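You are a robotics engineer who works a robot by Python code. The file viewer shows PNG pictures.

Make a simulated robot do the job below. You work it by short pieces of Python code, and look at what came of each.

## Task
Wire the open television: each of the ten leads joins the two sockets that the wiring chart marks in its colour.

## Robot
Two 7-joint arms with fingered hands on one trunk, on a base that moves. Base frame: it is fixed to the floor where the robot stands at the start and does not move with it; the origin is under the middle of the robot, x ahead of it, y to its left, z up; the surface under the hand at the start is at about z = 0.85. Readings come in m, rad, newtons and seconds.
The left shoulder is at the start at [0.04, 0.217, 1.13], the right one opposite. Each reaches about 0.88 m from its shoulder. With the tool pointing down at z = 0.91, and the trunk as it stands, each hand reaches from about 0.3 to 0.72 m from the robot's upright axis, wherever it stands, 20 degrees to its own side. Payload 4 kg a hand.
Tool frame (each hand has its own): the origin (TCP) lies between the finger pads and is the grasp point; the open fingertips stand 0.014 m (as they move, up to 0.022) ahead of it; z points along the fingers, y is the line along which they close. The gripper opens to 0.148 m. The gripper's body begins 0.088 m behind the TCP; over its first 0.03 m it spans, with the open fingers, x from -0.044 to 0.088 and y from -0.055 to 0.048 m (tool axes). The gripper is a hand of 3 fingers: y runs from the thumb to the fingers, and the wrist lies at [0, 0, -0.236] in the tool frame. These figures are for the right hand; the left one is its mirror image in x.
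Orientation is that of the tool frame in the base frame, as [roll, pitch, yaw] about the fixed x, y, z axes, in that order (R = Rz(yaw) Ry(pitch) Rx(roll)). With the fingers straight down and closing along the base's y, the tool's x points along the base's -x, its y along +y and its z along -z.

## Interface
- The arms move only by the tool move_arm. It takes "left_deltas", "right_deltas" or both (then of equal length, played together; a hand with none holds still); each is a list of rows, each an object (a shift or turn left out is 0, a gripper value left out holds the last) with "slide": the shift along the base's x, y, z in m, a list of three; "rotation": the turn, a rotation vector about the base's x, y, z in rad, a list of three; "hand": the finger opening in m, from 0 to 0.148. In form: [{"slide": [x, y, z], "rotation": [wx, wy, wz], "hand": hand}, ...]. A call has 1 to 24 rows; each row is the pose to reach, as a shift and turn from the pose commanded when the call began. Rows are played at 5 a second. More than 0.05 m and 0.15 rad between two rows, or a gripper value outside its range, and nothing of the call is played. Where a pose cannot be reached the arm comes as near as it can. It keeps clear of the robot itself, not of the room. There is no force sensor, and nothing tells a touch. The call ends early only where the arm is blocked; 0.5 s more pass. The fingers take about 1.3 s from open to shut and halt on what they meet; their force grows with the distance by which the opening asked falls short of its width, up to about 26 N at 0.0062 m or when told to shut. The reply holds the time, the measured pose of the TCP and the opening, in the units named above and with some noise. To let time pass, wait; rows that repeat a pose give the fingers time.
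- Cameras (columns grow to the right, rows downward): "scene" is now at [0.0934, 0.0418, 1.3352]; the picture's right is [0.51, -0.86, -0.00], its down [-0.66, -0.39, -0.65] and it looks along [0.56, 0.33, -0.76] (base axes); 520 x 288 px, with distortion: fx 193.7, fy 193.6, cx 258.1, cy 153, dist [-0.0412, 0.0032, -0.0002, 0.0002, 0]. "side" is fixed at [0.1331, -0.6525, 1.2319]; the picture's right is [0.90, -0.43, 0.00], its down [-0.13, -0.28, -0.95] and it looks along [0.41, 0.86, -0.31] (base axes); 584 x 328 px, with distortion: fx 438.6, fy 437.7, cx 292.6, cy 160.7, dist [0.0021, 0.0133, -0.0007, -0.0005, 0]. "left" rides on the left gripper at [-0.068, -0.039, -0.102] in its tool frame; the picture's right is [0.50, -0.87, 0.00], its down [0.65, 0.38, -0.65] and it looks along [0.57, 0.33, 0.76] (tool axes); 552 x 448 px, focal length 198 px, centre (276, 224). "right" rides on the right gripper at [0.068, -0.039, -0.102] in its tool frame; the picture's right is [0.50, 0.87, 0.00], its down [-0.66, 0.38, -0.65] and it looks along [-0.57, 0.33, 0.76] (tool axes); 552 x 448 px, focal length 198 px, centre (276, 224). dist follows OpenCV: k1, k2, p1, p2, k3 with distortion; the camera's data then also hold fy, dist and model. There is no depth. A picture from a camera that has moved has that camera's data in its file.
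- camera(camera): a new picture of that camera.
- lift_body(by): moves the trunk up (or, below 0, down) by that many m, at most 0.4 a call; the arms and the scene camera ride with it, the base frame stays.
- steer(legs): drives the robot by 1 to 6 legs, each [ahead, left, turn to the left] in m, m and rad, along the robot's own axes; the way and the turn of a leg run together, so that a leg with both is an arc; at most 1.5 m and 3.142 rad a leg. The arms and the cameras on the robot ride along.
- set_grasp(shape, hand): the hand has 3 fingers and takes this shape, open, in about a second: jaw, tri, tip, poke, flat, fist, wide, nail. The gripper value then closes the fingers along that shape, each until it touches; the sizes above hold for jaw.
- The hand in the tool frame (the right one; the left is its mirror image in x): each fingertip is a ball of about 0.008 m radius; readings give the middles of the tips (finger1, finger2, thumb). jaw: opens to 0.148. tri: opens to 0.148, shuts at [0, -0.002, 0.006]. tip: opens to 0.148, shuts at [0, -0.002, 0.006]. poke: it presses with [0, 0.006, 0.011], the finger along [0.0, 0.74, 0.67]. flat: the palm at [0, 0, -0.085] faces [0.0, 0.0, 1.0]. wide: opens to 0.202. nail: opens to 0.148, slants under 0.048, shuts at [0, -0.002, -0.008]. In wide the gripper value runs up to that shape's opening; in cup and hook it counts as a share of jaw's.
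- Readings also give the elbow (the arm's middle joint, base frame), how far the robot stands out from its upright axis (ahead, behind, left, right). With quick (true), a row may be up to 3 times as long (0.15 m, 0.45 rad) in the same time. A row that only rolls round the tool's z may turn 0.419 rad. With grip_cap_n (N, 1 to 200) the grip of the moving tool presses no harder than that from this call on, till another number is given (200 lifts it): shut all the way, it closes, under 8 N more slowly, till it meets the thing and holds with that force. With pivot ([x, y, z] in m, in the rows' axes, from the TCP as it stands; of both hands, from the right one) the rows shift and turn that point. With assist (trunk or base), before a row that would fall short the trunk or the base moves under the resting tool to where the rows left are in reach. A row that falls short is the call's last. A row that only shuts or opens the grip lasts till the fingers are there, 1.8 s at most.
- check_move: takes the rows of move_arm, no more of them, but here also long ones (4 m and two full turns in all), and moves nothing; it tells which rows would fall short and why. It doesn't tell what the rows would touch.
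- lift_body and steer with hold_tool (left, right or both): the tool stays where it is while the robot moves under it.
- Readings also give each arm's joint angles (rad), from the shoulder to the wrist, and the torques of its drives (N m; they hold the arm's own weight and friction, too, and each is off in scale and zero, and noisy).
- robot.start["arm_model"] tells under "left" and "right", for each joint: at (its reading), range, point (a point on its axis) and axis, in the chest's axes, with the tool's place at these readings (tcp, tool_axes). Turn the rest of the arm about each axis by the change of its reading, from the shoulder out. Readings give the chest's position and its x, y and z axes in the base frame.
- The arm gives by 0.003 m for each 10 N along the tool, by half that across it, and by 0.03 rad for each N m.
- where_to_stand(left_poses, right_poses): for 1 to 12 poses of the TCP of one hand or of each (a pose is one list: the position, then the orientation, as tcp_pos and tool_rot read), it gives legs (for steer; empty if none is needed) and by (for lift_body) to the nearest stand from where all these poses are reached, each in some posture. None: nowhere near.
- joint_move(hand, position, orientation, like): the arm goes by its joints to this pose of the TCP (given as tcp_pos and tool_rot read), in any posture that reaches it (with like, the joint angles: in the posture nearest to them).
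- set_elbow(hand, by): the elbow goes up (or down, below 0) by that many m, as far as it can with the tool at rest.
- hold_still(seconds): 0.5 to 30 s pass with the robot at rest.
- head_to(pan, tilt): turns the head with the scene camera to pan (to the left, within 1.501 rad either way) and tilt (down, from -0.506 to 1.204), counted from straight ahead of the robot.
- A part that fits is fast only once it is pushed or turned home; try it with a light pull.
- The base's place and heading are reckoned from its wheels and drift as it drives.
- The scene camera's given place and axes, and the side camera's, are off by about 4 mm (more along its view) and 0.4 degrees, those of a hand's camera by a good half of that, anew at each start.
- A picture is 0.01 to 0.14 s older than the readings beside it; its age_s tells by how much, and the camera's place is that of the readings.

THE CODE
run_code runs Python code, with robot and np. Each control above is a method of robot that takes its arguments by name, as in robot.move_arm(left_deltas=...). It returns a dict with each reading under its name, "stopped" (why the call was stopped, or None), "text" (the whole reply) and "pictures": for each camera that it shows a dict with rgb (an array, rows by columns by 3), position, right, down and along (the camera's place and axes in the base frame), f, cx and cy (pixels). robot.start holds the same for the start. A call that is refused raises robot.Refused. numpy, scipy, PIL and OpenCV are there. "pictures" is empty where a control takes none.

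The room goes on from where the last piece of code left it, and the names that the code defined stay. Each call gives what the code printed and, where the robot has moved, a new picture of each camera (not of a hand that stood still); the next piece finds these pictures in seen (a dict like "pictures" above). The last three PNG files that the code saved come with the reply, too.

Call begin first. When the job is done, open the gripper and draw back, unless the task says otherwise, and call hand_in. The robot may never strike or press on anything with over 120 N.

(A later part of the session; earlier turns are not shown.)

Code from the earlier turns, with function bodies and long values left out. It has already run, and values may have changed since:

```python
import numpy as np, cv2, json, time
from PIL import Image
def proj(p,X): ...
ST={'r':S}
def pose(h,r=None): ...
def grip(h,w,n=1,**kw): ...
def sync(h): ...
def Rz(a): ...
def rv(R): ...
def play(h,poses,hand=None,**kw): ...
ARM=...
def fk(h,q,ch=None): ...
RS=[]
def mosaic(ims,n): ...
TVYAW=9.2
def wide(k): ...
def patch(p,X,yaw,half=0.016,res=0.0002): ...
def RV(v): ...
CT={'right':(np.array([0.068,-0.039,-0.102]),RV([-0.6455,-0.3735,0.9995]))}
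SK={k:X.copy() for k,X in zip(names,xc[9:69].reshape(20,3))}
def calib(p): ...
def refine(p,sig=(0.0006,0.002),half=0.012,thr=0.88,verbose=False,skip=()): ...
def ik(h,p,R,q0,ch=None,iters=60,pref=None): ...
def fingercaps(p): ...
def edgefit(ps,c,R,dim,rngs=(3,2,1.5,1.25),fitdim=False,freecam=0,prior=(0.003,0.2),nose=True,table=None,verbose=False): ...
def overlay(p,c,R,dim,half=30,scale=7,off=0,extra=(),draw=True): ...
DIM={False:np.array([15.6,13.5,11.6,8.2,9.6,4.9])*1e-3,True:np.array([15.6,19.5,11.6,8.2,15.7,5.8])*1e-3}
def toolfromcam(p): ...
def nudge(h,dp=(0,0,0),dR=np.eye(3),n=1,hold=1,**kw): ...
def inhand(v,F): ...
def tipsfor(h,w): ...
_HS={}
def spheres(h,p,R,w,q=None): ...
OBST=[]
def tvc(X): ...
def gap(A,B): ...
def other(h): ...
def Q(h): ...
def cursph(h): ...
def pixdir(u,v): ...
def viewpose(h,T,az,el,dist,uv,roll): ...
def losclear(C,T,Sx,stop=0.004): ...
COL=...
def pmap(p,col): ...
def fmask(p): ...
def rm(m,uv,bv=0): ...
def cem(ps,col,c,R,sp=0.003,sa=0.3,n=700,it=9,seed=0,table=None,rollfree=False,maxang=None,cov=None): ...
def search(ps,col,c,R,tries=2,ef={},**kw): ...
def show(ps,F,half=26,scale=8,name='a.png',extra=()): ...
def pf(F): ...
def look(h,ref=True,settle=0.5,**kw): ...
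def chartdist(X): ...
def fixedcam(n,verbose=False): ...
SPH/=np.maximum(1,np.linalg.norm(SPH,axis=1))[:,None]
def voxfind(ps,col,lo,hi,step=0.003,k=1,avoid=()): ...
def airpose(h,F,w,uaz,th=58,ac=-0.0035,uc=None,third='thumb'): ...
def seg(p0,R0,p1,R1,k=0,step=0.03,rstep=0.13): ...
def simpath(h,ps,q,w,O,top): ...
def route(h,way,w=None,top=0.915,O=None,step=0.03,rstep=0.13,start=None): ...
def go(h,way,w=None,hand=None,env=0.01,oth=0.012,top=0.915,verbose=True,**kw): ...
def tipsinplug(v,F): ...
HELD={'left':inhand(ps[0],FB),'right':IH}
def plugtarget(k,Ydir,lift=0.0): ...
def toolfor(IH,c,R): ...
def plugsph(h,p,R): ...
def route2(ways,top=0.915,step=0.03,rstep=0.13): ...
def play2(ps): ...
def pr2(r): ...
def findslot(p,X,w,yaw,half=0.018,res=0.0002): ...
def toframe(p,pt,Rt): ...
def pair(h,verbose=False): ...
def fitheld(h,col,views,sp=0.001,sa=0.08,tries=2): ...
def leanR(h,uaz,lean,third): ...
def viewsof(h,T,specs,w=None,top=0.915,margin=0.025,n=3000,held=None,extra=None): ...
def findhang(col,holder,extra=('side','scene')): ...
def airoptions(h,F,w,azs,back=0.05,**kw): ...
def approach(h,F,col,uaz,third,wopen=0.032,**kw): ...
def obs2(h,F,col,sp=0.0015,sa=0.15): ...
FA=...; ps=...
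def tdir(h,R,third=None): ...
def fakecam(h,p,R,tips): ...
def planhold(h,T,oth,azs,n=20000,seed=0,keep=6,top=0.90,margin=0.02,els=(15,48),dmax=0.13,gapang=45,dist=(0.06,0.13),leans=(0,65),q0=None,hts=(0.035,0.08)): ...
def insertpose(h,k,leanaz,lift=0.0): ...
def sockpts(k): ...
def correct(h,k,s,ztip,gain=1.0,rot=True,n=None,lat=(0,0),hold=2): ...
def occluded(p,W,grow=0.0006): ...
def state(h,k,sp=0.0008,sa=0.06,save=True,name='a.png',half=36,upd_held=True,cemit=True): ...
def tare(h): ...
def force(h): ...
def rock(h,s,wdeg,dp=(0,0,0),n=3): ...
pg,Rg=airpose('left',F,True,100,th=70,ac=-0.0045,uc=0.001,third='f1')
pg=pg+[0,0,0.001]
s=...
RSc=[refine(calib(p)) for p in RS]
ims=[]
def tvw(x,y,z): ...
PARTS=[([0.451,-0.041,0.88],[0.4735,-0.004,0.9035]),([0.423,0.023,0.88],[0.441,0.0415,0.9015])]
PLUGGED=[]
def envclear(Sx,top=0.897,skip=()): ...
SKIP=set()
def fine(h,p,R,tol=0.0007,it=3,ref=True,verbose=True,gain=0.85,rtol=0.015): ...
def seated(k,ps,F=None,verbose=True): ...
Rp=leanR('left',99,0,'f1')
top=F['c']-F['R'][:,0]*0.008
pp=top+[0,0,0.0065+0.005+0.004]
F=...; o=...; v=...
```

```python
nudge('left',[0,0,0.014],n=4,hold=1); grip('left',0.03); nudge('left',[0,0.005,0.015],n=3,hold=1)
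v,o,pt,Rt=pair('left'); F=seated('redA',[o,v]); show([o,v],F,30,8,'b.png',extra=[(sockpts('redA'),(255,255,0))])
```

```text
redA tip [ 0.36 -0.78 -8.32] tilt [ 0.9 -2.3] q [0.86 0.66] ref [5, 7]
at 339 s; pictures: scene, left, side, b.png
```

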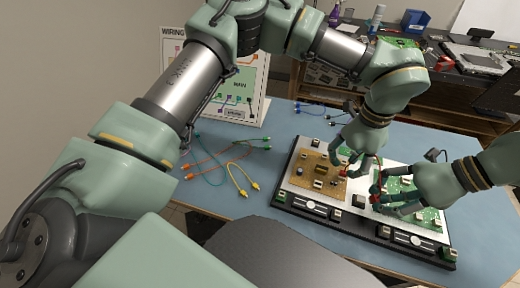

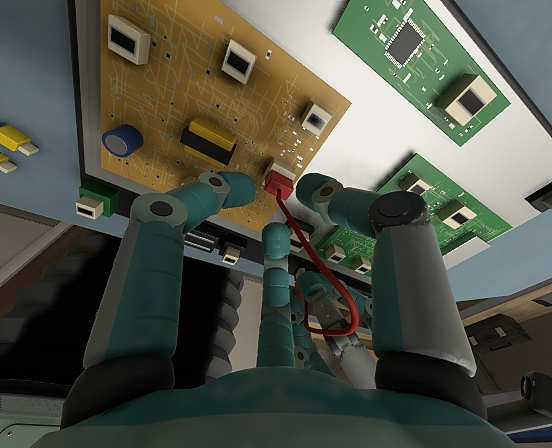

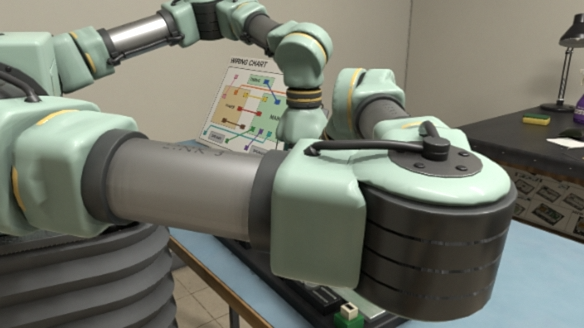

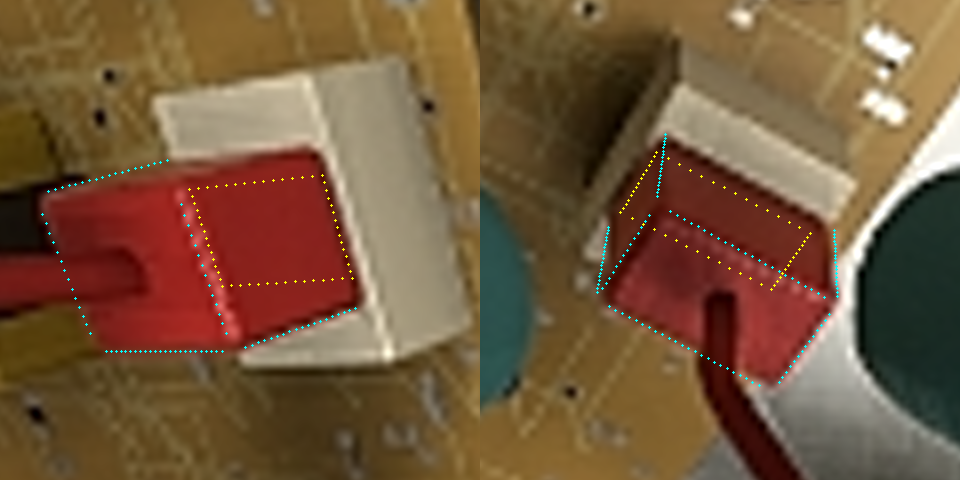

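```python
HELD['left']=None; PLUGGED.append('redA')
p,R=pose('left'); go('left',[(p+[0,0.01,0.04],R),(p+[0,0.08,0.07],R)],top=0.897,env=0.0); grip('left',0.0)
def planview(h,T,azs,els,dists,oth=None,w=0.0,n=1500,seed=0,margin=0.02,top=0.915,keep=5,rolls=(-180,180),wq=0.01,los=0.001,soft=None,q0=None):
    rng=np.random.default_rng(seed); oth=[cursph(other(h))] if oth is None else oth; O=np.vstack(oth); cands=[]; q0=Q(h) if q0 is None else q0; sh=fk(h,q0)[2][1]; p0,R0=pose(h)
    for i in range(n):
        az,el,dist=rng.uniform(*azs),rng.uniform(*els),rng.uniform(*dists); uv=(rng.uniform(90,460),rng.uniform(55,145)); roll=rng.uniform(*rolls)
        p,R=viewpose(h,T,az,el,dist,uv,roll); wd=np.linalg.norm(p-0.236*R[:,2]-sh)
        if not 0.29<wd<0.63: continue
        Sx=spheres(h,p,R,w); C=p+R@CT[h][0]
        if Sx[:,2].min()<0.86 or losclear(C,T,oth[0])<los: continue
        if gap(Sx,O)<margin or envclear(Sx,top).min()<0.012: continue
        pen=0
        if soft is not None and len(soft): pen=3*max(0,0.012-gap(Sx,soft))+3*max(0,0.004-losclear(C,T,soft,0.02))
        cands.append((dist*pixdir(*uv)[2]+0.004*np.linalg.norm(rv(R@R0.T))+pen,p,R,(az,el,dist,uv,roll,pen)))
    cands.sort(key=lambda c:c[0]); out=[]
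    for c in cands[:70]:
        for d7 in (0,2.5,-2.5):
            qq=q0.copy(); qq[6]=np.clip(qq[6]+d7,-2.9,2.9); q,e=ik(h,c[1],c[2],qq,iters=40)
            if e<1e-3: break
        if e>1e-3: continue
        a=ARM[h]; lim=np.minimum(q-a['lo'],a['hi']-q).min(); Sx=spheres(h,c[1],c[2],w,q)
        if lim<0.1 or envclear(Sx,top).min()<0.012 or gap(Sx,O)<margin: continue
        out.append((c[0]+wq*np.abs(q-q0)[:6].max(),c[1],c[2],q,c[3]))
    out.sort(key=lambda c:c[0]); return out[:keep]
def pv(V):
    for c in V: print(round(c[0],3),c[1],'z',np.round(c[2][:,2],2),np.round(c[3],2),np.round(c[4][:3],2),np.round(c[4][3]),round(c[4][4]),round(c[4][5],3))
def arc(A,B,hgt,n=14,r=0.004):
    t=np.linspace(0,np.pi,n); return np.c_[A+(B-A)*((1-np.cos(t))/2)[:,None]+np.outer(np.sin(t),[0,0,hgt]),np.full(n,r)]
pI,RI,yd=insertpose('right','redB',189); r=route('right',[(pI+[0,0,0.03],RI),(pI,RI)],top=0.896); print(pI,RI[:,2],r['ok'],r['env'],r['q']); qI=r['q']
SI=[spheres('right',pI+[0,0,z],RI,0.015,qI) for z in (0.008,0,0.035)]
V=planview('left',SK['redB']+[0,0,0.003],(105,150),(14,35),(0.12,0.2),oth=SI,n=5000,top=0.897,soft=arc(SK['redA']+[0,0,0.016],SK['redB']+[0,0,0.016],0.075)); pv(V)
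```

```text
route left ok True env 0.038 oth 0.031 lim 0.69 [ 2.06  0.4  -1.88  1.76 -1.65  1.67  0.38] 5
[ 0.4765 -0.1128  0.9088] [ 0.3365  0.0681 -0.9393] True -0.0049608925721972875 [ 1.5419  0.6204 -1.5352  2.1651 -2.5043  1.8435  1.8826]
0.12 [ 0.5464 -0.0746  0.9643] z [ 0.24 -0.97 -0.03] [ 1.11  0.57 -1.39  1.69 -0.47  0.27  1.89] [108.84  25.17   0.14] [388.  58.] 81 0
0.131 [ 0.3848 -0.0795  0.9674] z [-0.14 -0.83 -0.53] [ 1.4   0.58 -1.48  2.07 -1.53  0.78  1.24] [112.51  19.2    0.18] [431.  66.] -177 0
0.139 [ 0.3934 -0.0777  0.94  ] z [ 0.   -0.81 -0.59] [ 1.41  0.58 -1.56  2.15 -1.92  0.74  1.32] [107.82  16.61   0.17] [384.  83.] -155 0
0.141 [ 0.3862 -0.0807  0.9388] z [ 0.15 -0.76 -0.63] [ 1.49  0.54 -1.64  2.29 -2.38  0.86  1.57] [112.43  22.22   0.17] [364.  65.] -138 0
0.143 [ 0.3639 -0.0807  0.951 ] z [ 0.02 -0.64 -0.77] [ 1.63  0.45 -1.63  2.23 -2.02  0.99  1.65] [120.77  26.62   0.19] [429.  79.] -155 0
at 343 s; pictures: scene, left, side
```

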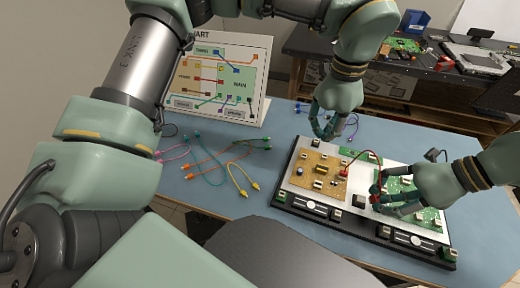

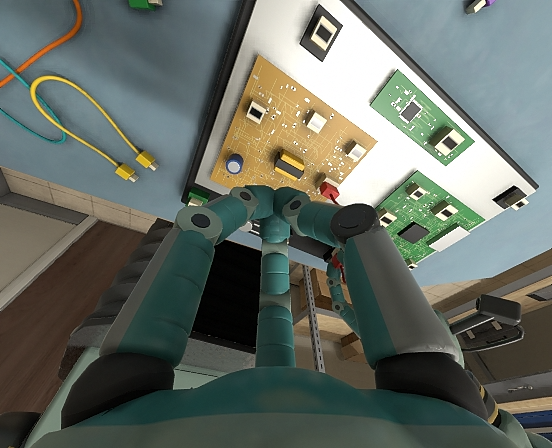

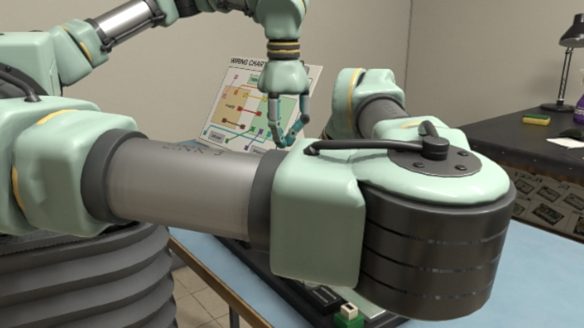

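```python
def handspheres(h,w):
    tips=np.array(w) if np.ndim(w) else tipsfor(h,w); key=(h,)+tuple(np.round(tips.ravel(),3))
    if key not in _HS:
        sg=1 if h=='right' else -1; out=[]
        for j,(a,b,r) in enumerate(fingercaps(dict(tips=tips,tcp=np.zeros(3),Rt=np.eye(3)))):
            for s in np.linspace(0,1,4): out.append(np.r_[a+(b-a)*s,r if (j%3 or s>0) else 0.007])
        out+=[[0,0,-0.118,0.046],[0,0,-0.16,0.04],[0,0,-0.195,0.04],[0,0,-0.236,0.05],[sg*0.074,-0.043,-0.112,0.02],[sg*0.05,-0.03,-0.125,0.012]]
        for e in tipsfor(h,0.1): e=e*[1,1,0]/np.linalg.norm(e[:2]); out.append(np.r_[e*0.036+[0,0,-0.108],0.02])
        _HS[key]=np.array(out)
    return _HS[key]
def fingercaps(p):
    caps=[]
    for tips,tcp,Rt in p.get('hands',[(p['tips'],p['tcp'],p['Rt'])] if 'tips' in p else []):
        sg=np.sign(tips[0][0]-tips[1][0]+1e-9); E=np.array([[sg*0.866,0.5,0],[-sg*0.866,0.5,0],[0,-1.,0]])
        for t,e in zip(tips,E):
            rr=t@e; z=np.array([0,0,1.]); k=(rr-0.015)/0.065; ang=np.radians(45*(1-k)) if t[2]>-0.003 else np.radians(72)
            dip=t+0.022*(np.sin(ang)*e-np.cos(ang)*z); pip=e*(0.046+0.03*k)-0.043*z; mcp=e*0.039-0.091*z
            for a,b,r in [(t,dip,0.0082),(dip,pip,0.009),(pip,mcp,0.012)]: caps.append((tcp+Rt@a,tcp+Rt@b,r))
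    return caps
def TP(h): return np.array(ST['r'][h+'_fingertips'])
def cursph(h): return spheres(h,*pose(h),TP(h),Q(h))
def servo(h,k,s=None,lat=(0,0),z=0.0015,n=4):
    s=s or state(h,k,sp=0.0012,sa=0.08,save=False)
    for i in range(n):
        if abs(s['tip'][0]-lat[0]*1000)<0.35 and abs(s['tip'][1]-lat[1]*1000)<0.5 and abs(s['tilt']).max()<1.6 and abs(s['yaw'])<2 and s['tip'][2]<z*1000+1.2: break
        if s['F']['q'][0]<0.5: raise RuntimeError('poor fit')
        correct(h,k,s,z if i or s['tip'][2]<6 else z+0.0015,0.85 if i else 1,lat=lat); s=state(h,k,save=False)
    show([s['o'],s['v']],s['F'],30,8,'b.png',extra=[(sockpts(k),(255,255,0))]); print(tipsinplug(s['v'],s['F'])); return s
go('right',[(pI+[0,-0.01,0.035],RI),(pI+[0,0,0.02],RI)],top=0.896,env=0.005,step=0.02,rstep=0.1)
c=V[3]; go('left',[(c[1]+[0,0.06,0.05],c[2]),(c[1],c[2])],top=0.897)
s=servo('right','redB')
```

```text
route right ok True env 0.017 oth 0.108 lim 0.35 [ 1.58  0.62 -1.51  2.16 -2.47  1.87  1.86] 22
route left ok True env 0.021 oth 0.028 lim 0.22 [ 1.43  0.54 -1.59  2.3  -2.38  0.91  1.52] 11
tip [ 2.6  2.9 10.6] tilt [-0.1 10.2] yaw 10.8 q [0.57 0.57] ref 4 5 slip [ 1.3  0.5 -0.6] [10.2  1.  10.3] w 0.014 tz 31.7 Fz 0.0
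tip [1.4 1.7 2.5] tilt [-0.6  3.7] yaw 3.4 q [0.46 0.6 ] ref 4 7 slip [ 1.1 -0.1 -1.5] [1.8 1.1 1.4] w 0.0132 tz 25.4 Fz 0.0
Traceback (most recent call last):
  File "code62", line 32, in <module>
    s=servo('right','redB')
  File "code62", line 27, in servo
    if s['F']['q'][0]<0.5: raise RuntimeError('poor fit')
                           ^^^^^^^^^^^^^^^^^^^^^^^^^^^^^^
RuntimeError: poor fit
at 354 s; pictures: scene, right, left, side
```

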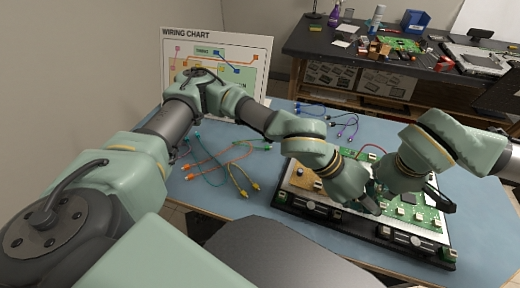

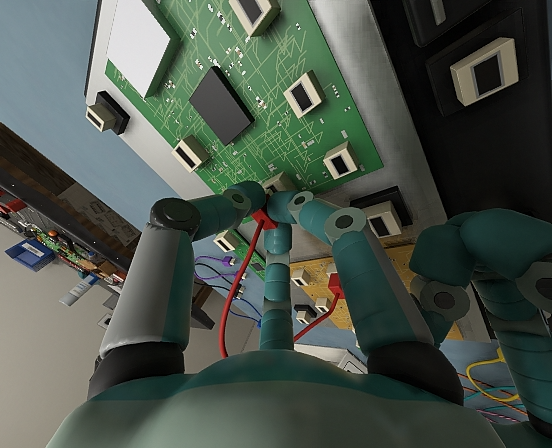

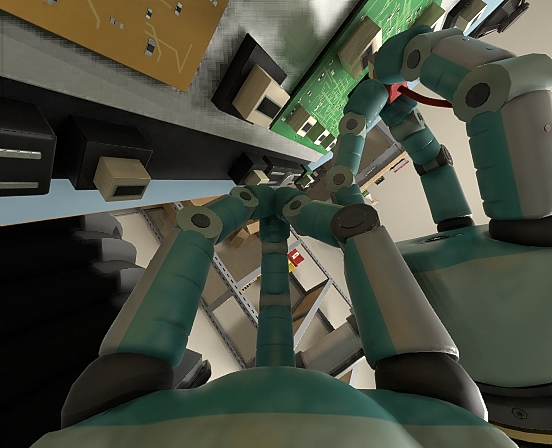

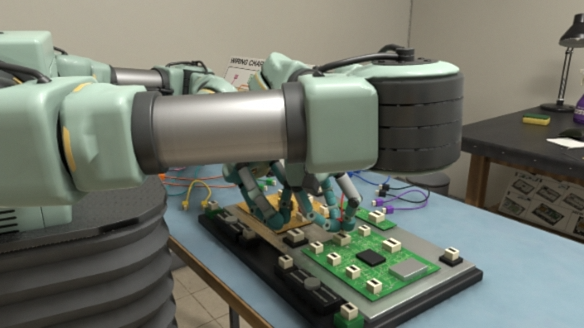

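```python
nudge('right',[0,0,0.008],n=2); v,o,pt,Rt=pair('right'); IHA0=inhand(ps[0],FA)
c,R=pt+Rt@IHA0[0],Rt@IHA0[1]; F0=dict(c=c,R=R,dim=DIM[True],offs=np.zeros((2,3)))
F1=search([o,v],'red',c,R,sp=0.0015,sa=0.12,tries=3,ef=dict(freecam=0.0003)); pf(F1); print(np.degrees(rv(F1['R']@R.T)),(F1['c']-c)*1000,v['tips']*1000)
Image.fromarray(mosaic([overlay(p,F['c'],F['R'],F['dim'],30,7,oo) for F in (F0,F1) for p,oo in zip([o,v],F['offs'])],4)).save('a.png')
```

```text
c [ 0.4854 -0.1096  0.9237] a [ 0.028 -0.095 -0.995] Y [ 0.057 -0.994  0.097] q [0.73 0.74] sd [0.3 0.3 0.3 0.8 0.4 0.8] s [59. 58. 59.]
[ 2.997  -0.9942  2.4456] [ 1.0475 -0.6952  0.0269] [[  2.3   1.2   4. ]
 [-14.   10.4   4.8]
 [  0.6 -16.    6.5]]
at 355 s; pictures: scene, right, side, a.png
```

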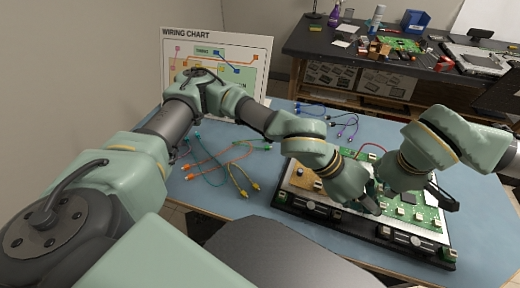

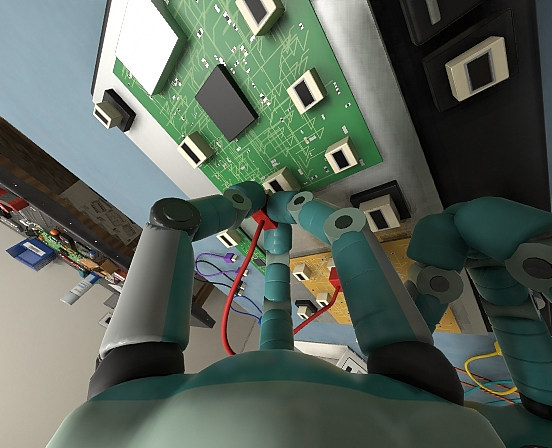

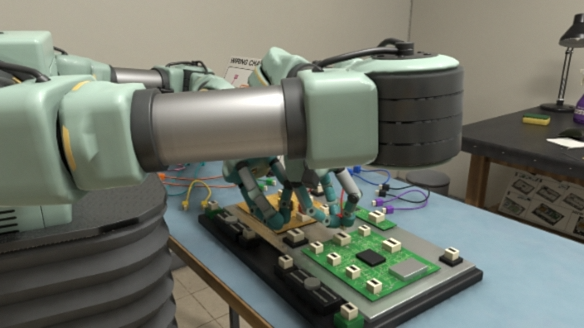

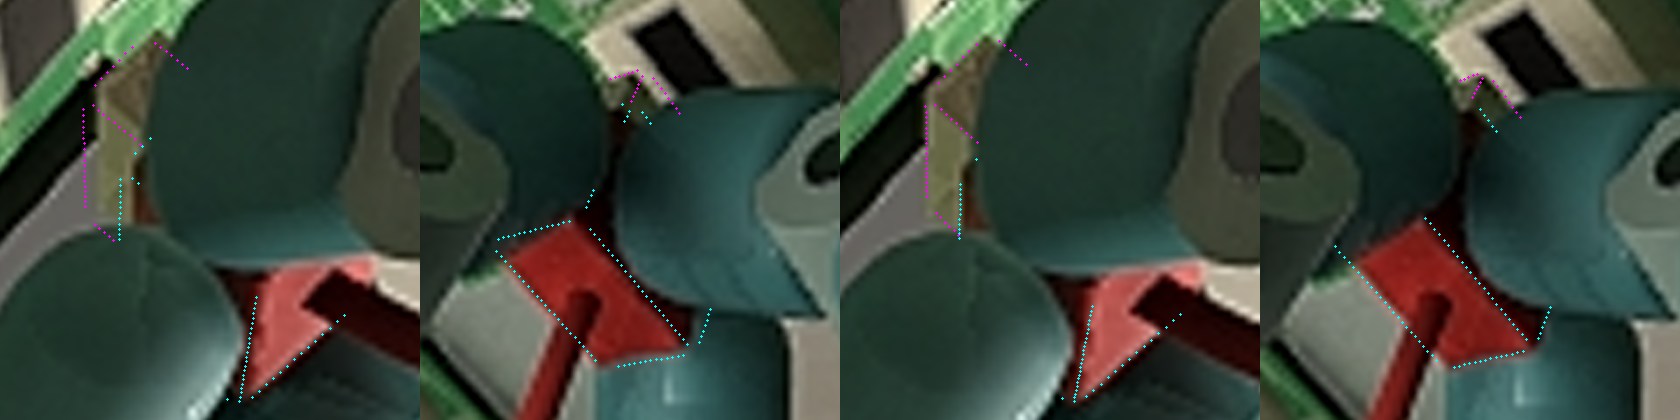

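```python
HELD['right']=inhand(v,F1)
def trackfit(ps,c,R,w,n=5,prior=(0.0015,0.05),seed=0):
    rng=np.random.default_rng(seed); best=None
    for i in range(n):
        F=edgefit(ps,c+(rng.normal(size=3)*0.0007 if i else 0),RV(rng.normal(size=3)*0.03*(i>0))@R,DIM[w],rngs=(3,2,1.5,1.25),freecam=0.0003,prior=prior)
        N=np.array(F['n']); sc=(F['q']*N).sum()-0.5*((1-F['q'])*N).sum()-2*(np.linalg.norm(F['c']-c)/prior[0])**2-2*(np.linalg.norm(rv(F['R']@R.T))/prior[1])**2
        if best is None or sc>best[0]: best=(sc,F)
        if i>=1 and best[1]['q'].min()>0.7: break
    return best[1]
def state(h,k,sp=0.0008,sa=0.06,save=True,name='a.png',half=30,upd_held=True,wide_search=False):
    col=k[:-1]; v,o,pt,Rt=pair(h); c,R=pt+Rt@HELD[h][0],Rt@HELD[h][1]; v['clipz']=o['clipz']=0.8966
    F=search([o,v],col,c,R,sp=sp,sa=sa,tries=2,ef=dict(freecam=0.0003)) if wide_search else trackfit([o,v],c,R,wide(k))
    IH=inhand(v,F); dm=(F['c']-c)*1000; da=np.degrees(rv(F['R']@R.T))
    tip=Rz(TVYAW).T@(F['c']+F['R'][:,0]*0.016-SK[k])*1000; a=Rz(TVYAW).T@F['R']; yaw=np.degrees(np.arctan(-a[0,1]/a[1,1])); fo=Rz(TVYAW).T@force(h)
    print('tip',np.round(tip,1),'tilt',np.round(np.degrees(a[:2,0]),1),'yaw %.1f'%yaw,'q',np.round(F['q'],2),F['n'],'ref',o['nref'],v['nref'],'slip',np.round(dm,1),np.round(da,1),'tz %.1f'%((pt[2]-0.896)*1000),'F',np.round(fo,1))
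    if upd_held: HELD[h]=IH
    if save: show([o,v],F,half,7,name,extra=[(sockpts(k),(255,255,0))])
    return dict(F=F,v=v,o=o,pt=pt,Rt=Rt,tip=tip,tilt=np.degrees(a[:2,0]),yaw=yaw,slip=dm,force=fo)
pI,RI,yd=insertpose('right','redB',189); SI=[spheres('right',pI+[0,0,z],RI,TP('right'),Q('right')) for z in (0.008,0,0.035)]
V=planview('left',SK['redB']+[0,0,0.003],(15,48),(14,45),(0.12,0.22),oth=SI,n=8000,top=0.897,soft=arc(SK['redA']+[0,0,0.016],SK['redB']+[0.02,0,0.016],0.075)); pv(V)
```

```text
0.105 [ 0.5629 -0.165   0.9281] z [-0.04 -0.52 -0.86] [ 1.58 -0.01 -1.6   1.05 -1.58  1.31  1.09] [37.84 35.8   0.13] [100. 105.] 164 0
0.107 [ 0.544  -0.1701  0.9444] z [-0.36 -0.72 -0.59] [ 1.5  -0.05 -1.6   0.71 -1.12  1.54  0.4 ] [31.41 20.6   0.13] [125.  83.] 174 0
0.108 [ 0.5718 -0.1508  0.9479] z [-0.05 -0.66 -0.75] [ 1.53  0.1  -1.52  1.11 -1.49  1.22  1.15] [45.64 31.92  0.14] [108.  72.] 168 0
0.115 [ 0.5468 -0.1654  0.9553] z [-0.35 -0.79 -0.51] [ 1.48  0.02 -1.59  0.79 -1.01  1.45  0.14] [26.59 17.25  0.14] [106. 115.] -170 0
0.116 [ 0.558  -0.1644  0.9447] z [-0.3  -0.71 -0.64] [ 1.52 -0.03 -1.6   0.73 -1.16  1.49  0.44] [31.56 21.44  0.14] [114.  96.] 175 0
at 355 s; pictures: none, as the robot has not moved
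```

```python
def slerp(R0,R1,u): 
    L=seg(np.zeros(3),R0,np.zeros(3),R1,0,1,0.05); return L[min(len(L)-1,int(u*len(L)))][1]
def autogo(h,p,R,soft=None,top=0.897,env=0.008,oth=0.014,hand=None,w=None,n=60,seed=0,run=True,up=0.05):
    rng=np.random.default_rng(seed); p0,R0=pose(h); O=cursph(other(h)); p=np.array(p,float); w=(TP(h) if hand is None else hand) if w is None else w
    if soft is not None and len(soft): O=np.vstack([O,soft-[0,0,0,oth-0.003]])
    S0=spheres(h,p0,R0,w,Q(h)); env=min(env,envclear(S0,top).min()-0.001); oth=min(oth,gap(S0,O)-0.001); po=pose(other(h))[0]
    aw=lambda x:(x-po)*[1,1,0]/max(1e-6,np.linalg.norm((x-po)[:2])); U=np.array([0,0,1.]); best=None
    for i in range(n):
        if i==0: way=[(p,R)]
        elif i==1: way=[(p0+U*up,R0),(p+U*up,R),(p,R)]
        elif i==2: way=[(p0+U*up+aw(p0)*0.04,R0),(p+U*up+aw(p)*0.04,R),(p,R)]
        else:
            sg=1 if h=='left' else -1; m=(p0+p)/2; m[2]=max(p0[2],p[2]); via=m+rng.normal(size=3)*[0.05,0.04,0.02]+[0,sg*rng.uniform(0,0.14),rng.uniform(0.03,0.1)]
            e0=rng.choice(3); e1=rng.choice(3); opt=lambda x,Rx,e:x+[U*up,U*up*0.7+aw(x)*0.05,U*0.02-Rx[:,2]*0.06][e]
            way=[(opt(p0,R0,e0),R0),(via,slerp(R0,R,rng.choice([0.0,0.5,1.0]))),(opt(p,R,e1),R),(p,R)]
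        r=route(h,way,w,top,O)
        if r['ok'] and r['env']>=env and r['oth']>=oth:
            print('autogo',h,'try',i,'env %.3f oth %.3f'%(r['env'],r['oth']),np.round(r['q'],2),len(r['ps']))
            if not run: return r
            sync(h); res=play(h,r['ps']+[r['ps'][-1]],hand)
            if res.get('bad'): raise RuntimeError('move fell short')
            return res
    raise RuntimeError('no route')
c=V[2]; soft=arc(SK['redA']+[0,0,0.016],SK['redB']+[0.02,0,0.03],0.075,r=0.008)
autogo('left',c[1],c[2],soft)
s=state('right','redB',wide_search=True)
```

```text
autogo left try 6 env 0.030 oth 0.020 [ 1.55  0.1  -1.55  1.11 -1.44  1.2   1.15] 18
tip [-0.6 -2.5 12.2] tilt [ 1.4 -7.4] yaw -8.5 q [0.56 0.62] [185, 92] ref 3 9 slip [-0.4 -0.2 -0.1] [-1.6 -1.3 -2.4] tz 33.0 F [0. 0. 0.]
at 360 s; pictures: scene, left, side, a.png
```

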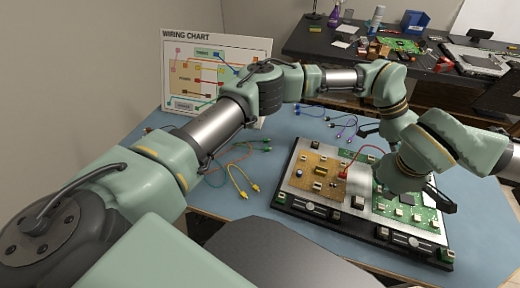

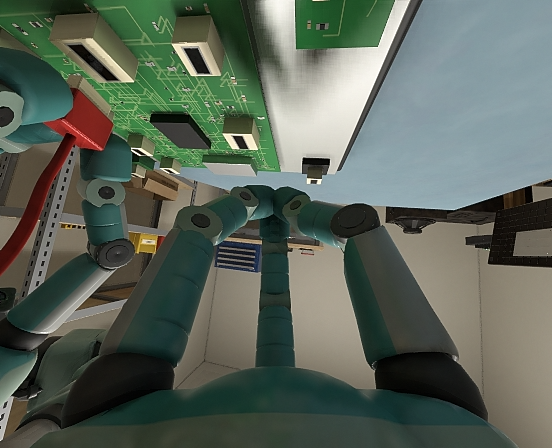

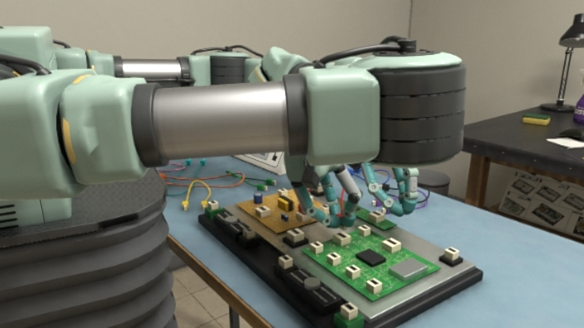

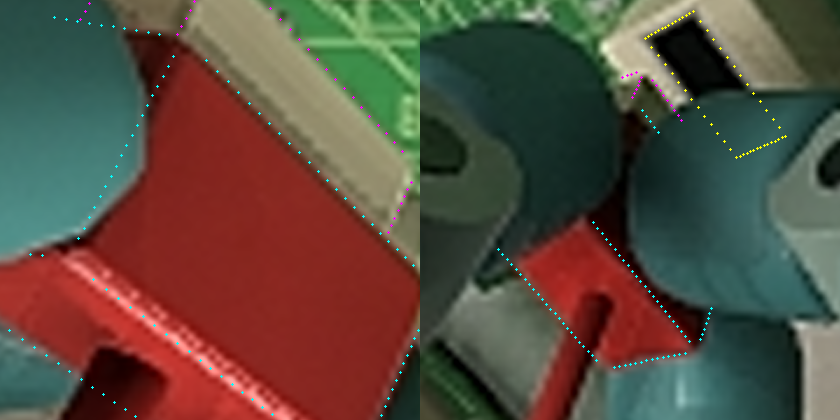

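```python
def show(ps,F,half=26,scale=8,name='a.png',extra=(),size=400,field=0.021):
    ims=[]
    for p,o in zip(ps,F['offs']):
        c=F['c']+F['R'][:,0]*0.004; uv=proj(p,c+np.vstack([np.zeros(3),SPH*field])); hf=int(np.clip(np.abs(uv-uv[0]).max(),14,90))
        im=overlay(p,F['c'],F['R'],F['dim'],hf,size/2/hf+1e-6,o,extra); ims.append(im[:size,:size])
    Image.fromarray(np.hstack(ims)).save(name)
def push(h,k,s,cap=20,fmax=15,nmax=10):
    tare(h); col=k[:-1]; firm=False
    for i in range(nmax):
        z=s['tip'][2]; inside=z<-0.8
        if inside and not firm and cap: grip(h,0.0,grip_cap_n=cap); firm=True
        wx=np.clip(-s['tilt'][1]*0.7,-3,3) if inside and abs(s['tilt'][1])>1 else 0; wy=np.clip(s['tilt'][0]*0.7,-3,3) if inside and abs(s['tilt'][0])>1 else 0
        rock(h,s,[wx,wy,0],(0,0,-0.003),n=2); s=state(h,k,save=False); Fz=s['force'][2]
        if s['F']['q'][0]<0.4: print('poor fit'); break
        if s['tip'][2]>-1.0 and Fz>4.5: print('on rim'); break
        if s['tip'][2]<-7.9 and Fz>10 or Fz>fmax or abs(s['tilt']).max()>9: break
    show([s['o'],s['v']],s['F'],extra=[(sockpts(k),(255,255,0))]); print(tipsinplug(s['v'],s['F'])); return s
s=servo('right','redB',s)
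if abs(s['tip'][0])<0.5 and abs(s['tip'][1])<0.7: s=push('right','redB',s)
```

```text
tip [ 1.1 -0.1  3.2] tilt [ 1.4 -0.5] yaw -2.0 q [0.65 0.58] [187, 88] ref 3 7 slip [ 0.1 -0.3 -0.2] [ 1.2 -0.8 -0.2] tz 24.7 F [0. 0. 0.]
tip [ 0.2 -0.   1.3] tilt [-0. -0.] yaw -0.1 q [0.65 0.5 ] [187, 90] ref 3 8 slip [-0.1 -0.1 -0. ] [-0.2  0.1  0.1] tz 23.1 F [0. 0. 0.]
[[-1.2, 0.2, 11.2], [-2.9, -15.8, 1.5], [-2.0, 14.4, 1.1]]
tip [ 0.4  0.2 -1.4] tilt [0.8 0.8] yaw -1.7 q [0.67 0.53] [157, 76] ref 3 8 slip [0.1 0.2 0.2] [ 1.  -0.7 -1.6] tz 20.1 F [0.6 0.6 1.1]
tip [ 0.3  0.2 -2. ] tilt [1.1 0.6] yaw -2.7 q [0.62 0.57] [155, 72] ref 3 8 slip [0.3 0.3 0.6] [-0.2 -0.2 -1. ] tz 19.0 F [-0.4  0.2  4.1]
tip [ 0.5  0.3 -3.8] tilt [0.9 1.3] yaw -2.9 q [0.64 0.64] [146, 70] ref 3 8 slip [-0.  -0.1  0.1] [ 0.9 -0.1 -0.2] tz 17.2 F [-1.2 -1.   7.2]
tip [ 0.3  0.  -7. ] tilt [1.3 0.7] yaw -2.9 q [0.7  0.64] [138, 64] ref 3 7 slip [-0.2 -0.2 -0. ] [ 0.1 -0.5  0.1] tz 14.0 F [-2.2 -2.   9.1]
tip [ 1.   0.8 -8.3] tilt [2.5 2.3] yaw -2.6 q [0.67 0.68] [107, 63] ref 3 8 slip [0.3 0.5 0.4] [ 2.1 -1.7  0.2] tz 12.4 F [-1.9 -0.7  9.3]
tip [-0.6  0.5 -8.7] tilt [-3.6  0.5] yaw -1.6 q [0.7 0.7] [102, 63] ref 3 8 slip [0.1 0.  0.5] [-1.2  4.2  1.1] tz 11.9 F [-3.3 -1.3 15.5]
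[[-1.0, 0.8, 10.5], [-1.7, -14.5, 2.7], [-2.5, 14.9, 1.7]]
at 372 s; pictures: scene, right, side, b.png, a.png
```

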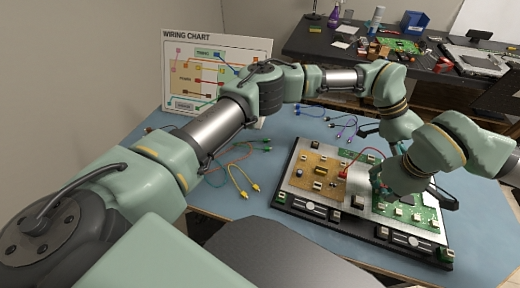

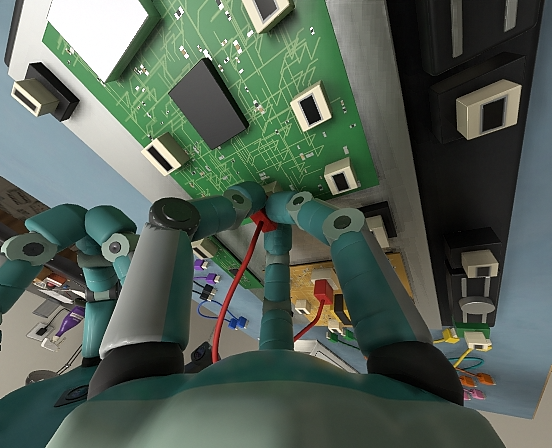

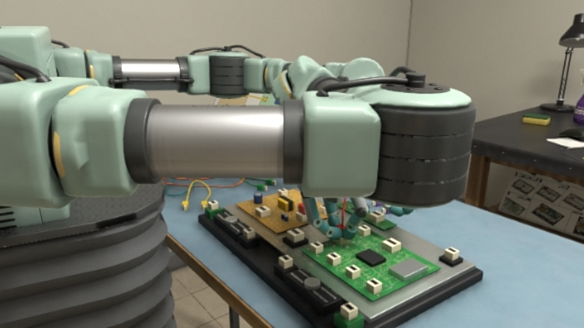

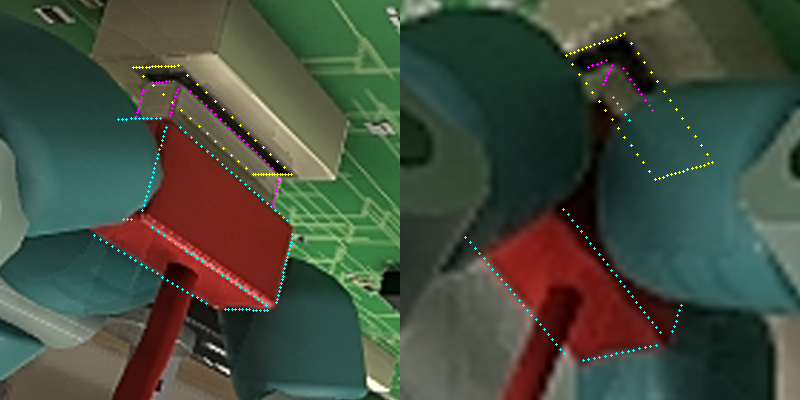

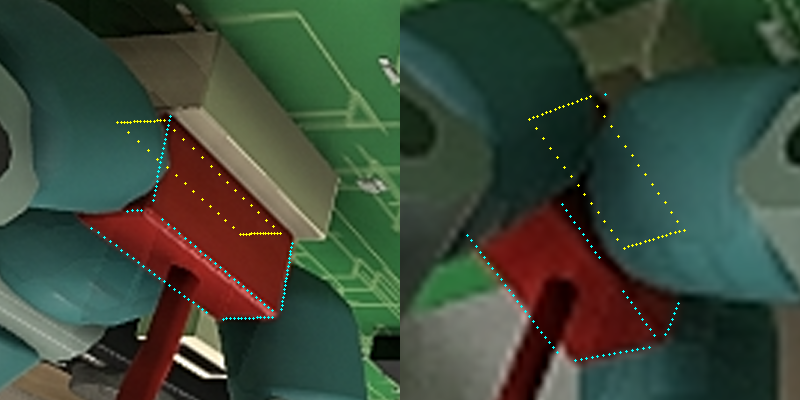

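```python
def release(h,k,s,wopen=None,pull=0.002,lift=0.03):
    nudge(h,[0,0,0.00055*max(0,s['force'][2])+pull],n=3,hold=2); print('pull F',np.round(force(h),1))
    if pull: nudge(h,[0,0,-pull],hold=1)
    grip(h,wopen or (0.034 if wide(k) else 0.026)); nudge(h,[0,0,0.012],n=3,hold=1)
    v,o,pt,Rt=pair(h); F=seated(k,[o,v]); show([o,v],F,extra=[(sockpts(k),(255,255,0))]); HELD[h]=None
    if k not in PLUGGED: PLUGGED.append(k)
    return F
F=release('right','redB',s)
```

```text
pull F [  0.4   1.3 -13.9]
redB tip [ 0.88  0.55 -7.62] tilt [-1.7 -0.8] q [0.7  0.59] ref [3, 7]
at 378 s; pictures: scene, right, side, a.png
```

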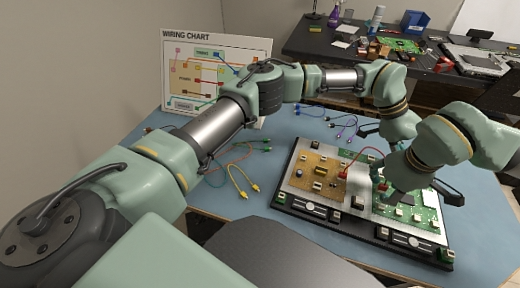

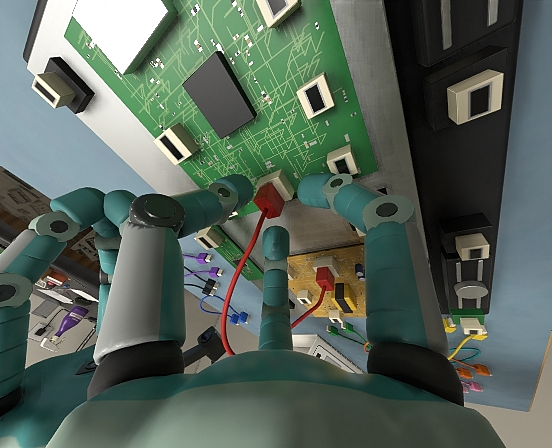

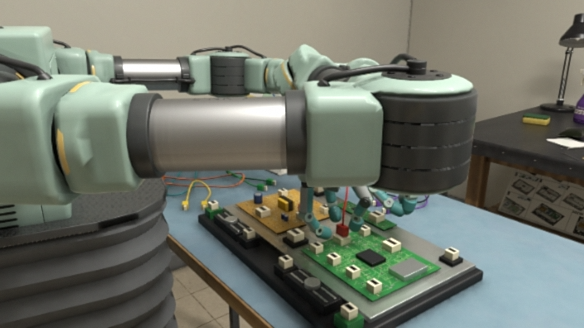

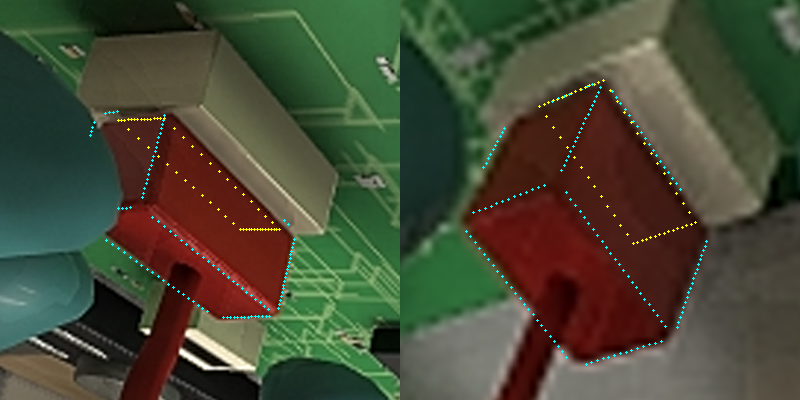

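```python
def upright(h,R=None):
    R=pose(h)[1] if R is None else R; z=R[:,2]; ax=np.cross(z,[0,0,-1.]); s=np.linalg.norm(ax)
    return R if s<1e-6 else RV(ax/s*np.arctan2(s,-z[2]))@R
def presshome(h,k,R=None,fmax=16,observe=True):
    Rp=upright(h) if R is None else R; pp=SK[k]+[0,0,0.016+0.0065+0.0045+0.004]
    SKIP.add(k); go(h,[(pp+[0,0,0.002],Rp)],top=0.896,env=-0.002,oth=0.005,verbose=False,step=0.012,rstep=0.08); SKIP.discard(k)
    fine(h,pp,Rp,it=2,verbose=False); grip(h,0.006,grip_cap_n=26); v=fine(h,pp,Rp,it=1,tol=0.0009); tare(h); log=[]; down=0
    for i in range(7):
        nudge(h,[0,0,-0.003],n=2,hold=2); down+=0.003; v=look(h,settle=0); Fz=force(h)[2]; log.append((round(float(Fz),1),round(float((toolfromcam(v)[0][2]-0.896)*1000),1)))
        if Fz>fmax: break
    print('press (F,tz)',log,np.round(np.hypot(*v['tips'][:,:2].T)*1000,1))
    nudge(h,[0,0,down-0.001],n=4,hold=1); grip(h,0.028); nudge(h,[0,0,0.008],n=2,hold=1)
    v,o,pt,Rt=pair(h); ps=[o,v] if observe else [v]; F=seated(k,ps); show(ps,F,extra=[(sockpts(k),(255,255,0))]); return F
F=presshome('right','redB')
```

```text
fine [[-0.2, 0.4, -0.1]] [ 0.2  0.  -0.2]
press (F,tz) [(8.6, 30.7), (17.5, 30.3)] [ 9. 10.  8.]
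redB tip [-0.07  0.32 -8.51] tilt [-0.7  0.3] q [0.75 0.51] ref [3, 7]
at 388 s; pictures: scene, right, side, a.png
```

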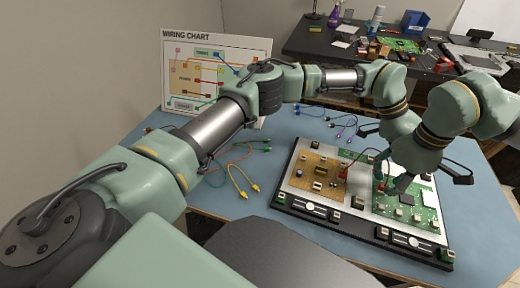

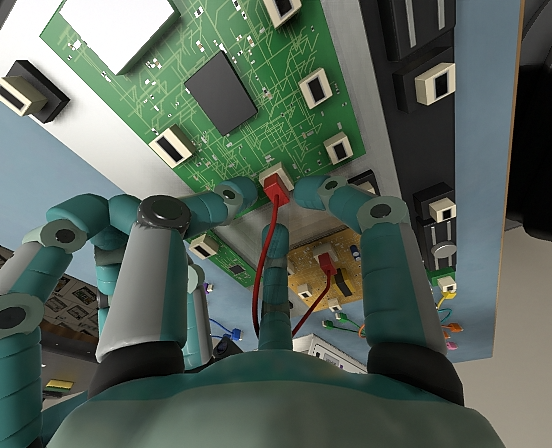

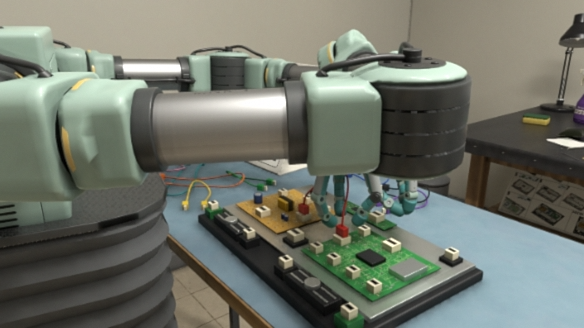

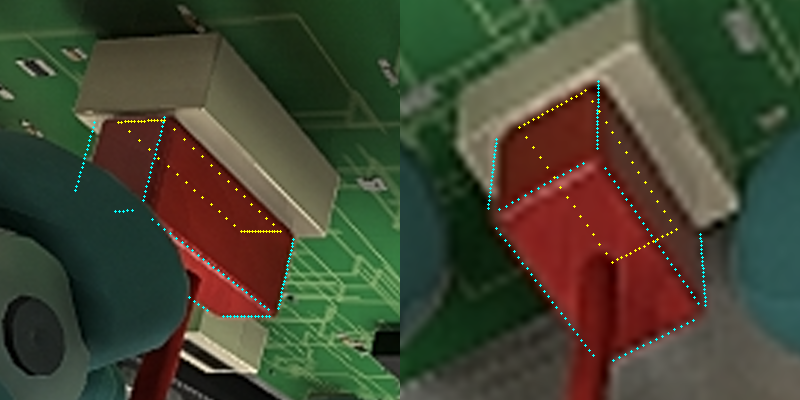

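```python
def retreat(h,up=0.07,back=0.05):
    p,R=pose(h); t=tdir(h,R)*[1,1,0]; t/=np.linalg.norm(t)
    go(h,[(p+[0,0,0.015],R),(p+t*back+[0,0,up],R)],top=0.896,env=-0.002,oth=0.008,step=0.012,verbose=False)
retreat('right',0.08,0.04)
autogo('right',[0.42,-0.27,1.05],leanR('right',-90,15,'thumb'),soft=soft)
autogo('left',[0.42,0.2,1.03],leanR('left',80,25,'f1'),soft=soft,up=0.08)
vl=look('left'); vr=look('right',settle=0); vs=fixedcam('side'); vc=fixedcam('scene')
```

```text
autogo right try 0 env 0.072 oth 0.057 [ 1.69  1.06 -1.25  1.96 -1.93  2.14  1.82] 6
autogo left try 0 env 0.045 oth 0.024 [ 1.87  1.01 -1.62  1.96 -1.54  1.66 -0.25] 13
at 396 s; pictures: scene, right, left, side
```

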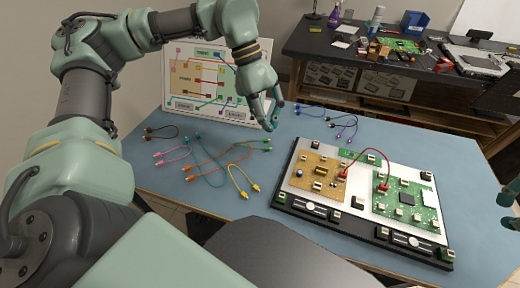

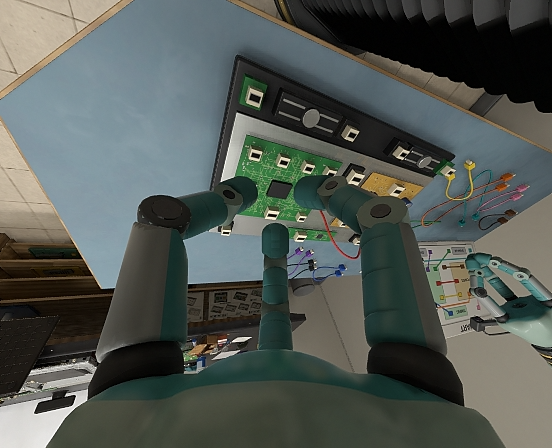

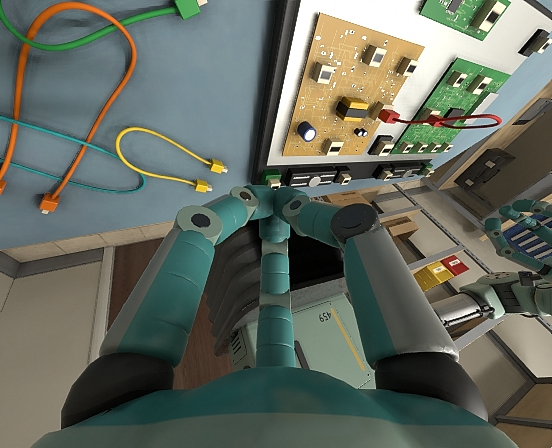

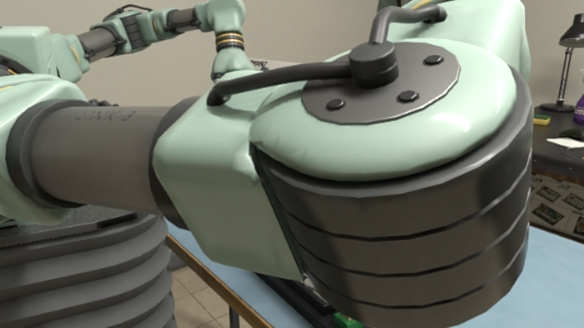

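```python
from scipy.interpolate import BSpline
from scipy.ndimage import distance_transform_edt
def bbasis(m,n=48):
    t=np.r_[[0]*3,np.linspace(0,1,m-2),[1]*3]; return BSpline.design_matrix(np.linspace(0,1-1e-9,n),t,3).toarray()
def armmask(p):
    if '_am' in p: return p['_am']
    H,W=p['rgb'].shape[:2]; m=fmask(p).copy()
    if 'h' in p: m[345:]=1
    for h,Sx in p.get('sph',{}).items():
        for s in Sx[36 if h==p.get('h') else 0:]:
            if h==p.get('h'): break
            d=(s[:3]-p['position'])@p['along']
            if d>0.03:
                uv=proj(p,s[:3])[0]
                if abs(uv).max()<3000: cv2.circle(m,(int(uv[0]),int(uv[1])),int(s[3]*1.1*p['f']/d),1,-1)
    p['_am']=m; return m
def thinmap(p,col):
    im=p['rgb'].astype(np.float32); P=pmap(p,col)
    if 'h' not in p and col!='black':
        bg=cv2.medianBlur(p['rgb'],7).astype(np.float32); d=im-bg; c=np.array(COL[col],np.float32); e=c*0.8-bg; ch=lambda x:x-x.mean(-1,keepdims=True)*0.8
        d,e=ch(d),ch(e); nd=np.linalg.norm(d,axis=2); P=np.maximum(P,((d*e).sum(2)/(nd*np.linalg.norm(e,axis=2)+1e-3)>0.88)*(nd>10))
    return P>0.45
def trace(ps,col,A,B,L,dA=(0,0,1),dB=(0,0,1),init=None,seed=0,nfree=None,zmin=0.852):
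    nfree=nfree or max(3,int(L/0.065)); Bm=bbasis(nfree+4); rng=np.random.default_rng(seed); DT=[]
    for p in ps:
        m=armmask(p)>0; tm=thinmap(p,col)&~(m if col in('teal','green','black') else False); DT.append((distance_transform_edt(~tm).astype(np.float32),m.astype(np.float32)))
    ends=np.array([A,A+np.array(dA)*0.012,B+np.array(dB)*0.012,B]); span=np.linalg.norm(B-A); hgt=max(0.02,np.sqrt(max(L*L-span*span,0))*0.42)
    t=np.linspace(0,1,nfree+2)[1:-1]; mu=A+(B-A)*t[:,None]+np.outer(np.sin(np.pi*t)**0.6,[0,0,hgt]) if init is None else init
    def curve(X): return np.einsum('sk,nkd->nsd',Bm,np.concatenate([np.broadcast_to(ends[:2],(len(X),2,3)),X,np.broadcast_to(ends[2:],(len(X),2,3))],1))
    def cost(X,cl):
        C=curve(X); D=np.diff(C,axis=1); sl=np.linalg.norm(D,axis=2); s=0
        for p,(dt,m) in zip(ps,DT):
            uv=proj(p,C.reshape(-1,3)).reshape(len(X),-1,2); d=np.minimum(rm(dt,uv,99)*((C-p['position'])@p['along'])/p['f'],cl)/cl; mm=rm(m,uv,1)
            s=s+(d*(1-mm)+mm*np.minimum(d,0.45)).mean(1)
        T=D/(sl[...,None]+1e-9); bend=(np.linalg.norm(np.diff(T,axis=1),axis=2)**2/(sl[:,1:]+1e-4)).sum(1)
        return s/len(ps)+0.0004*bend+1.0*abs(sl.sum(1)/L-1)+20*np.maximum(zmin-C[...,2],0).mean(1)
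    n=900; X=mu+rng.normal(size=(n*2,1,3))*0.025+rng.normal(size=(n*2,nfree,3))*0.015; sg=0.015
    for it in range(22):
        c=cost(X,max(0.004,0.025*0.85**it)); o=np.argsort(c)[:40]; k=rng.choice(o[:40 if it<10 else 12],n); best=X[o[0]]
        X=np.concatenate([X[o],X[k]+rng.normal(size=(n,nfree,3))*sg*(rng.random((n,nfree,1))<0.5)*rng.uniform(0.3,1.4,(n,1,1))]); sg=max(sg*0.88,0.0015)
    C=curve(best[None])[0]; return C,float(c[o[0]]),best
CAB={}; LEN=dict(red=0.225)
def allviews():
    ps=[look('left'),look('right',settle=0),fixedcam('scene'),fixedcam('side')]; sp={h:cursph(h) for h in('left','right')}
    for p in ps: p['sph']=sp
    return ps
def drawcab(ps,cols=None,name='a.png',sc=1.5):
    ims=[]
    for p in ps:
        im=cv2.resize(p['rgb'],None,fx=sc,fy=sc,interpolation=cv2.INTER_CUBIC)
        for k,C in CAB.items():
            if cols and k not in cols: continue
            for uv in proj(p,C): cv2.circle(im,tuple(np.round((uv+0.5)*sc).astype(int).clip(-9999,9999).tolist()),1,(255,255,255),-1)
        o=np.zeros((int(330*sc),int(584*sc),3),np.uint8); hh=min(o.shape[0],im.shape[0]); o[:hh,:im.shape[1]]=im[:hh]; ims.append(o)
    Image.fromarray(mosaic(ims,2)).save(name)
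def tracelead(ps,col,L=None):
    C,c,X=trace(ps,col,SK[col+'A']+[0,0,0.016],SK[col+'B']+[0,0,0.016],L or LEN[col],zmin=0.878); CAB[col]=C; print(col,'cost %.2f'%c,'len %.3f'%np.linalg.norm(np.diff(C,axis=0),axis=1).sum(),'top',np.round(C[C[:,2].argmax()],3))
def SOFT(skip=(),r=0.003):
    L=[np.c_[C[::2],np.full(len(C[::2]),r)] for k,C in CAB.items() if k not in skip]; return np.vstack(L) if L else None
t0=time.time(); ps=allviews(); tracelead(ps[:3],'red'); print(time.time()-t0); drawcab([ps[0],ps[2]])
print(CAB['red'][::6])
```

```text
red cost 0.85 len 0.225 top [ 0.44  -0.053  0.987]
3.8547744750976562
[[ 0.469  -0.0053  0.912 ]
 [ 0.4636 -0.0082  0.939 ]
 [ 0.4527 -0.0195  0.969 ]
 [ 0.4433 -0.0408  0.9851]
 [ 0.439  -0.0662  0.9862]
 [ 0.4423 -0.0888  0.9749]
 [ 0.4561 -0.1038  0.9546]
 [ 0.4771 -0.1093  0.9301]]
at 397 s; pictures: scene, side, a.png
```

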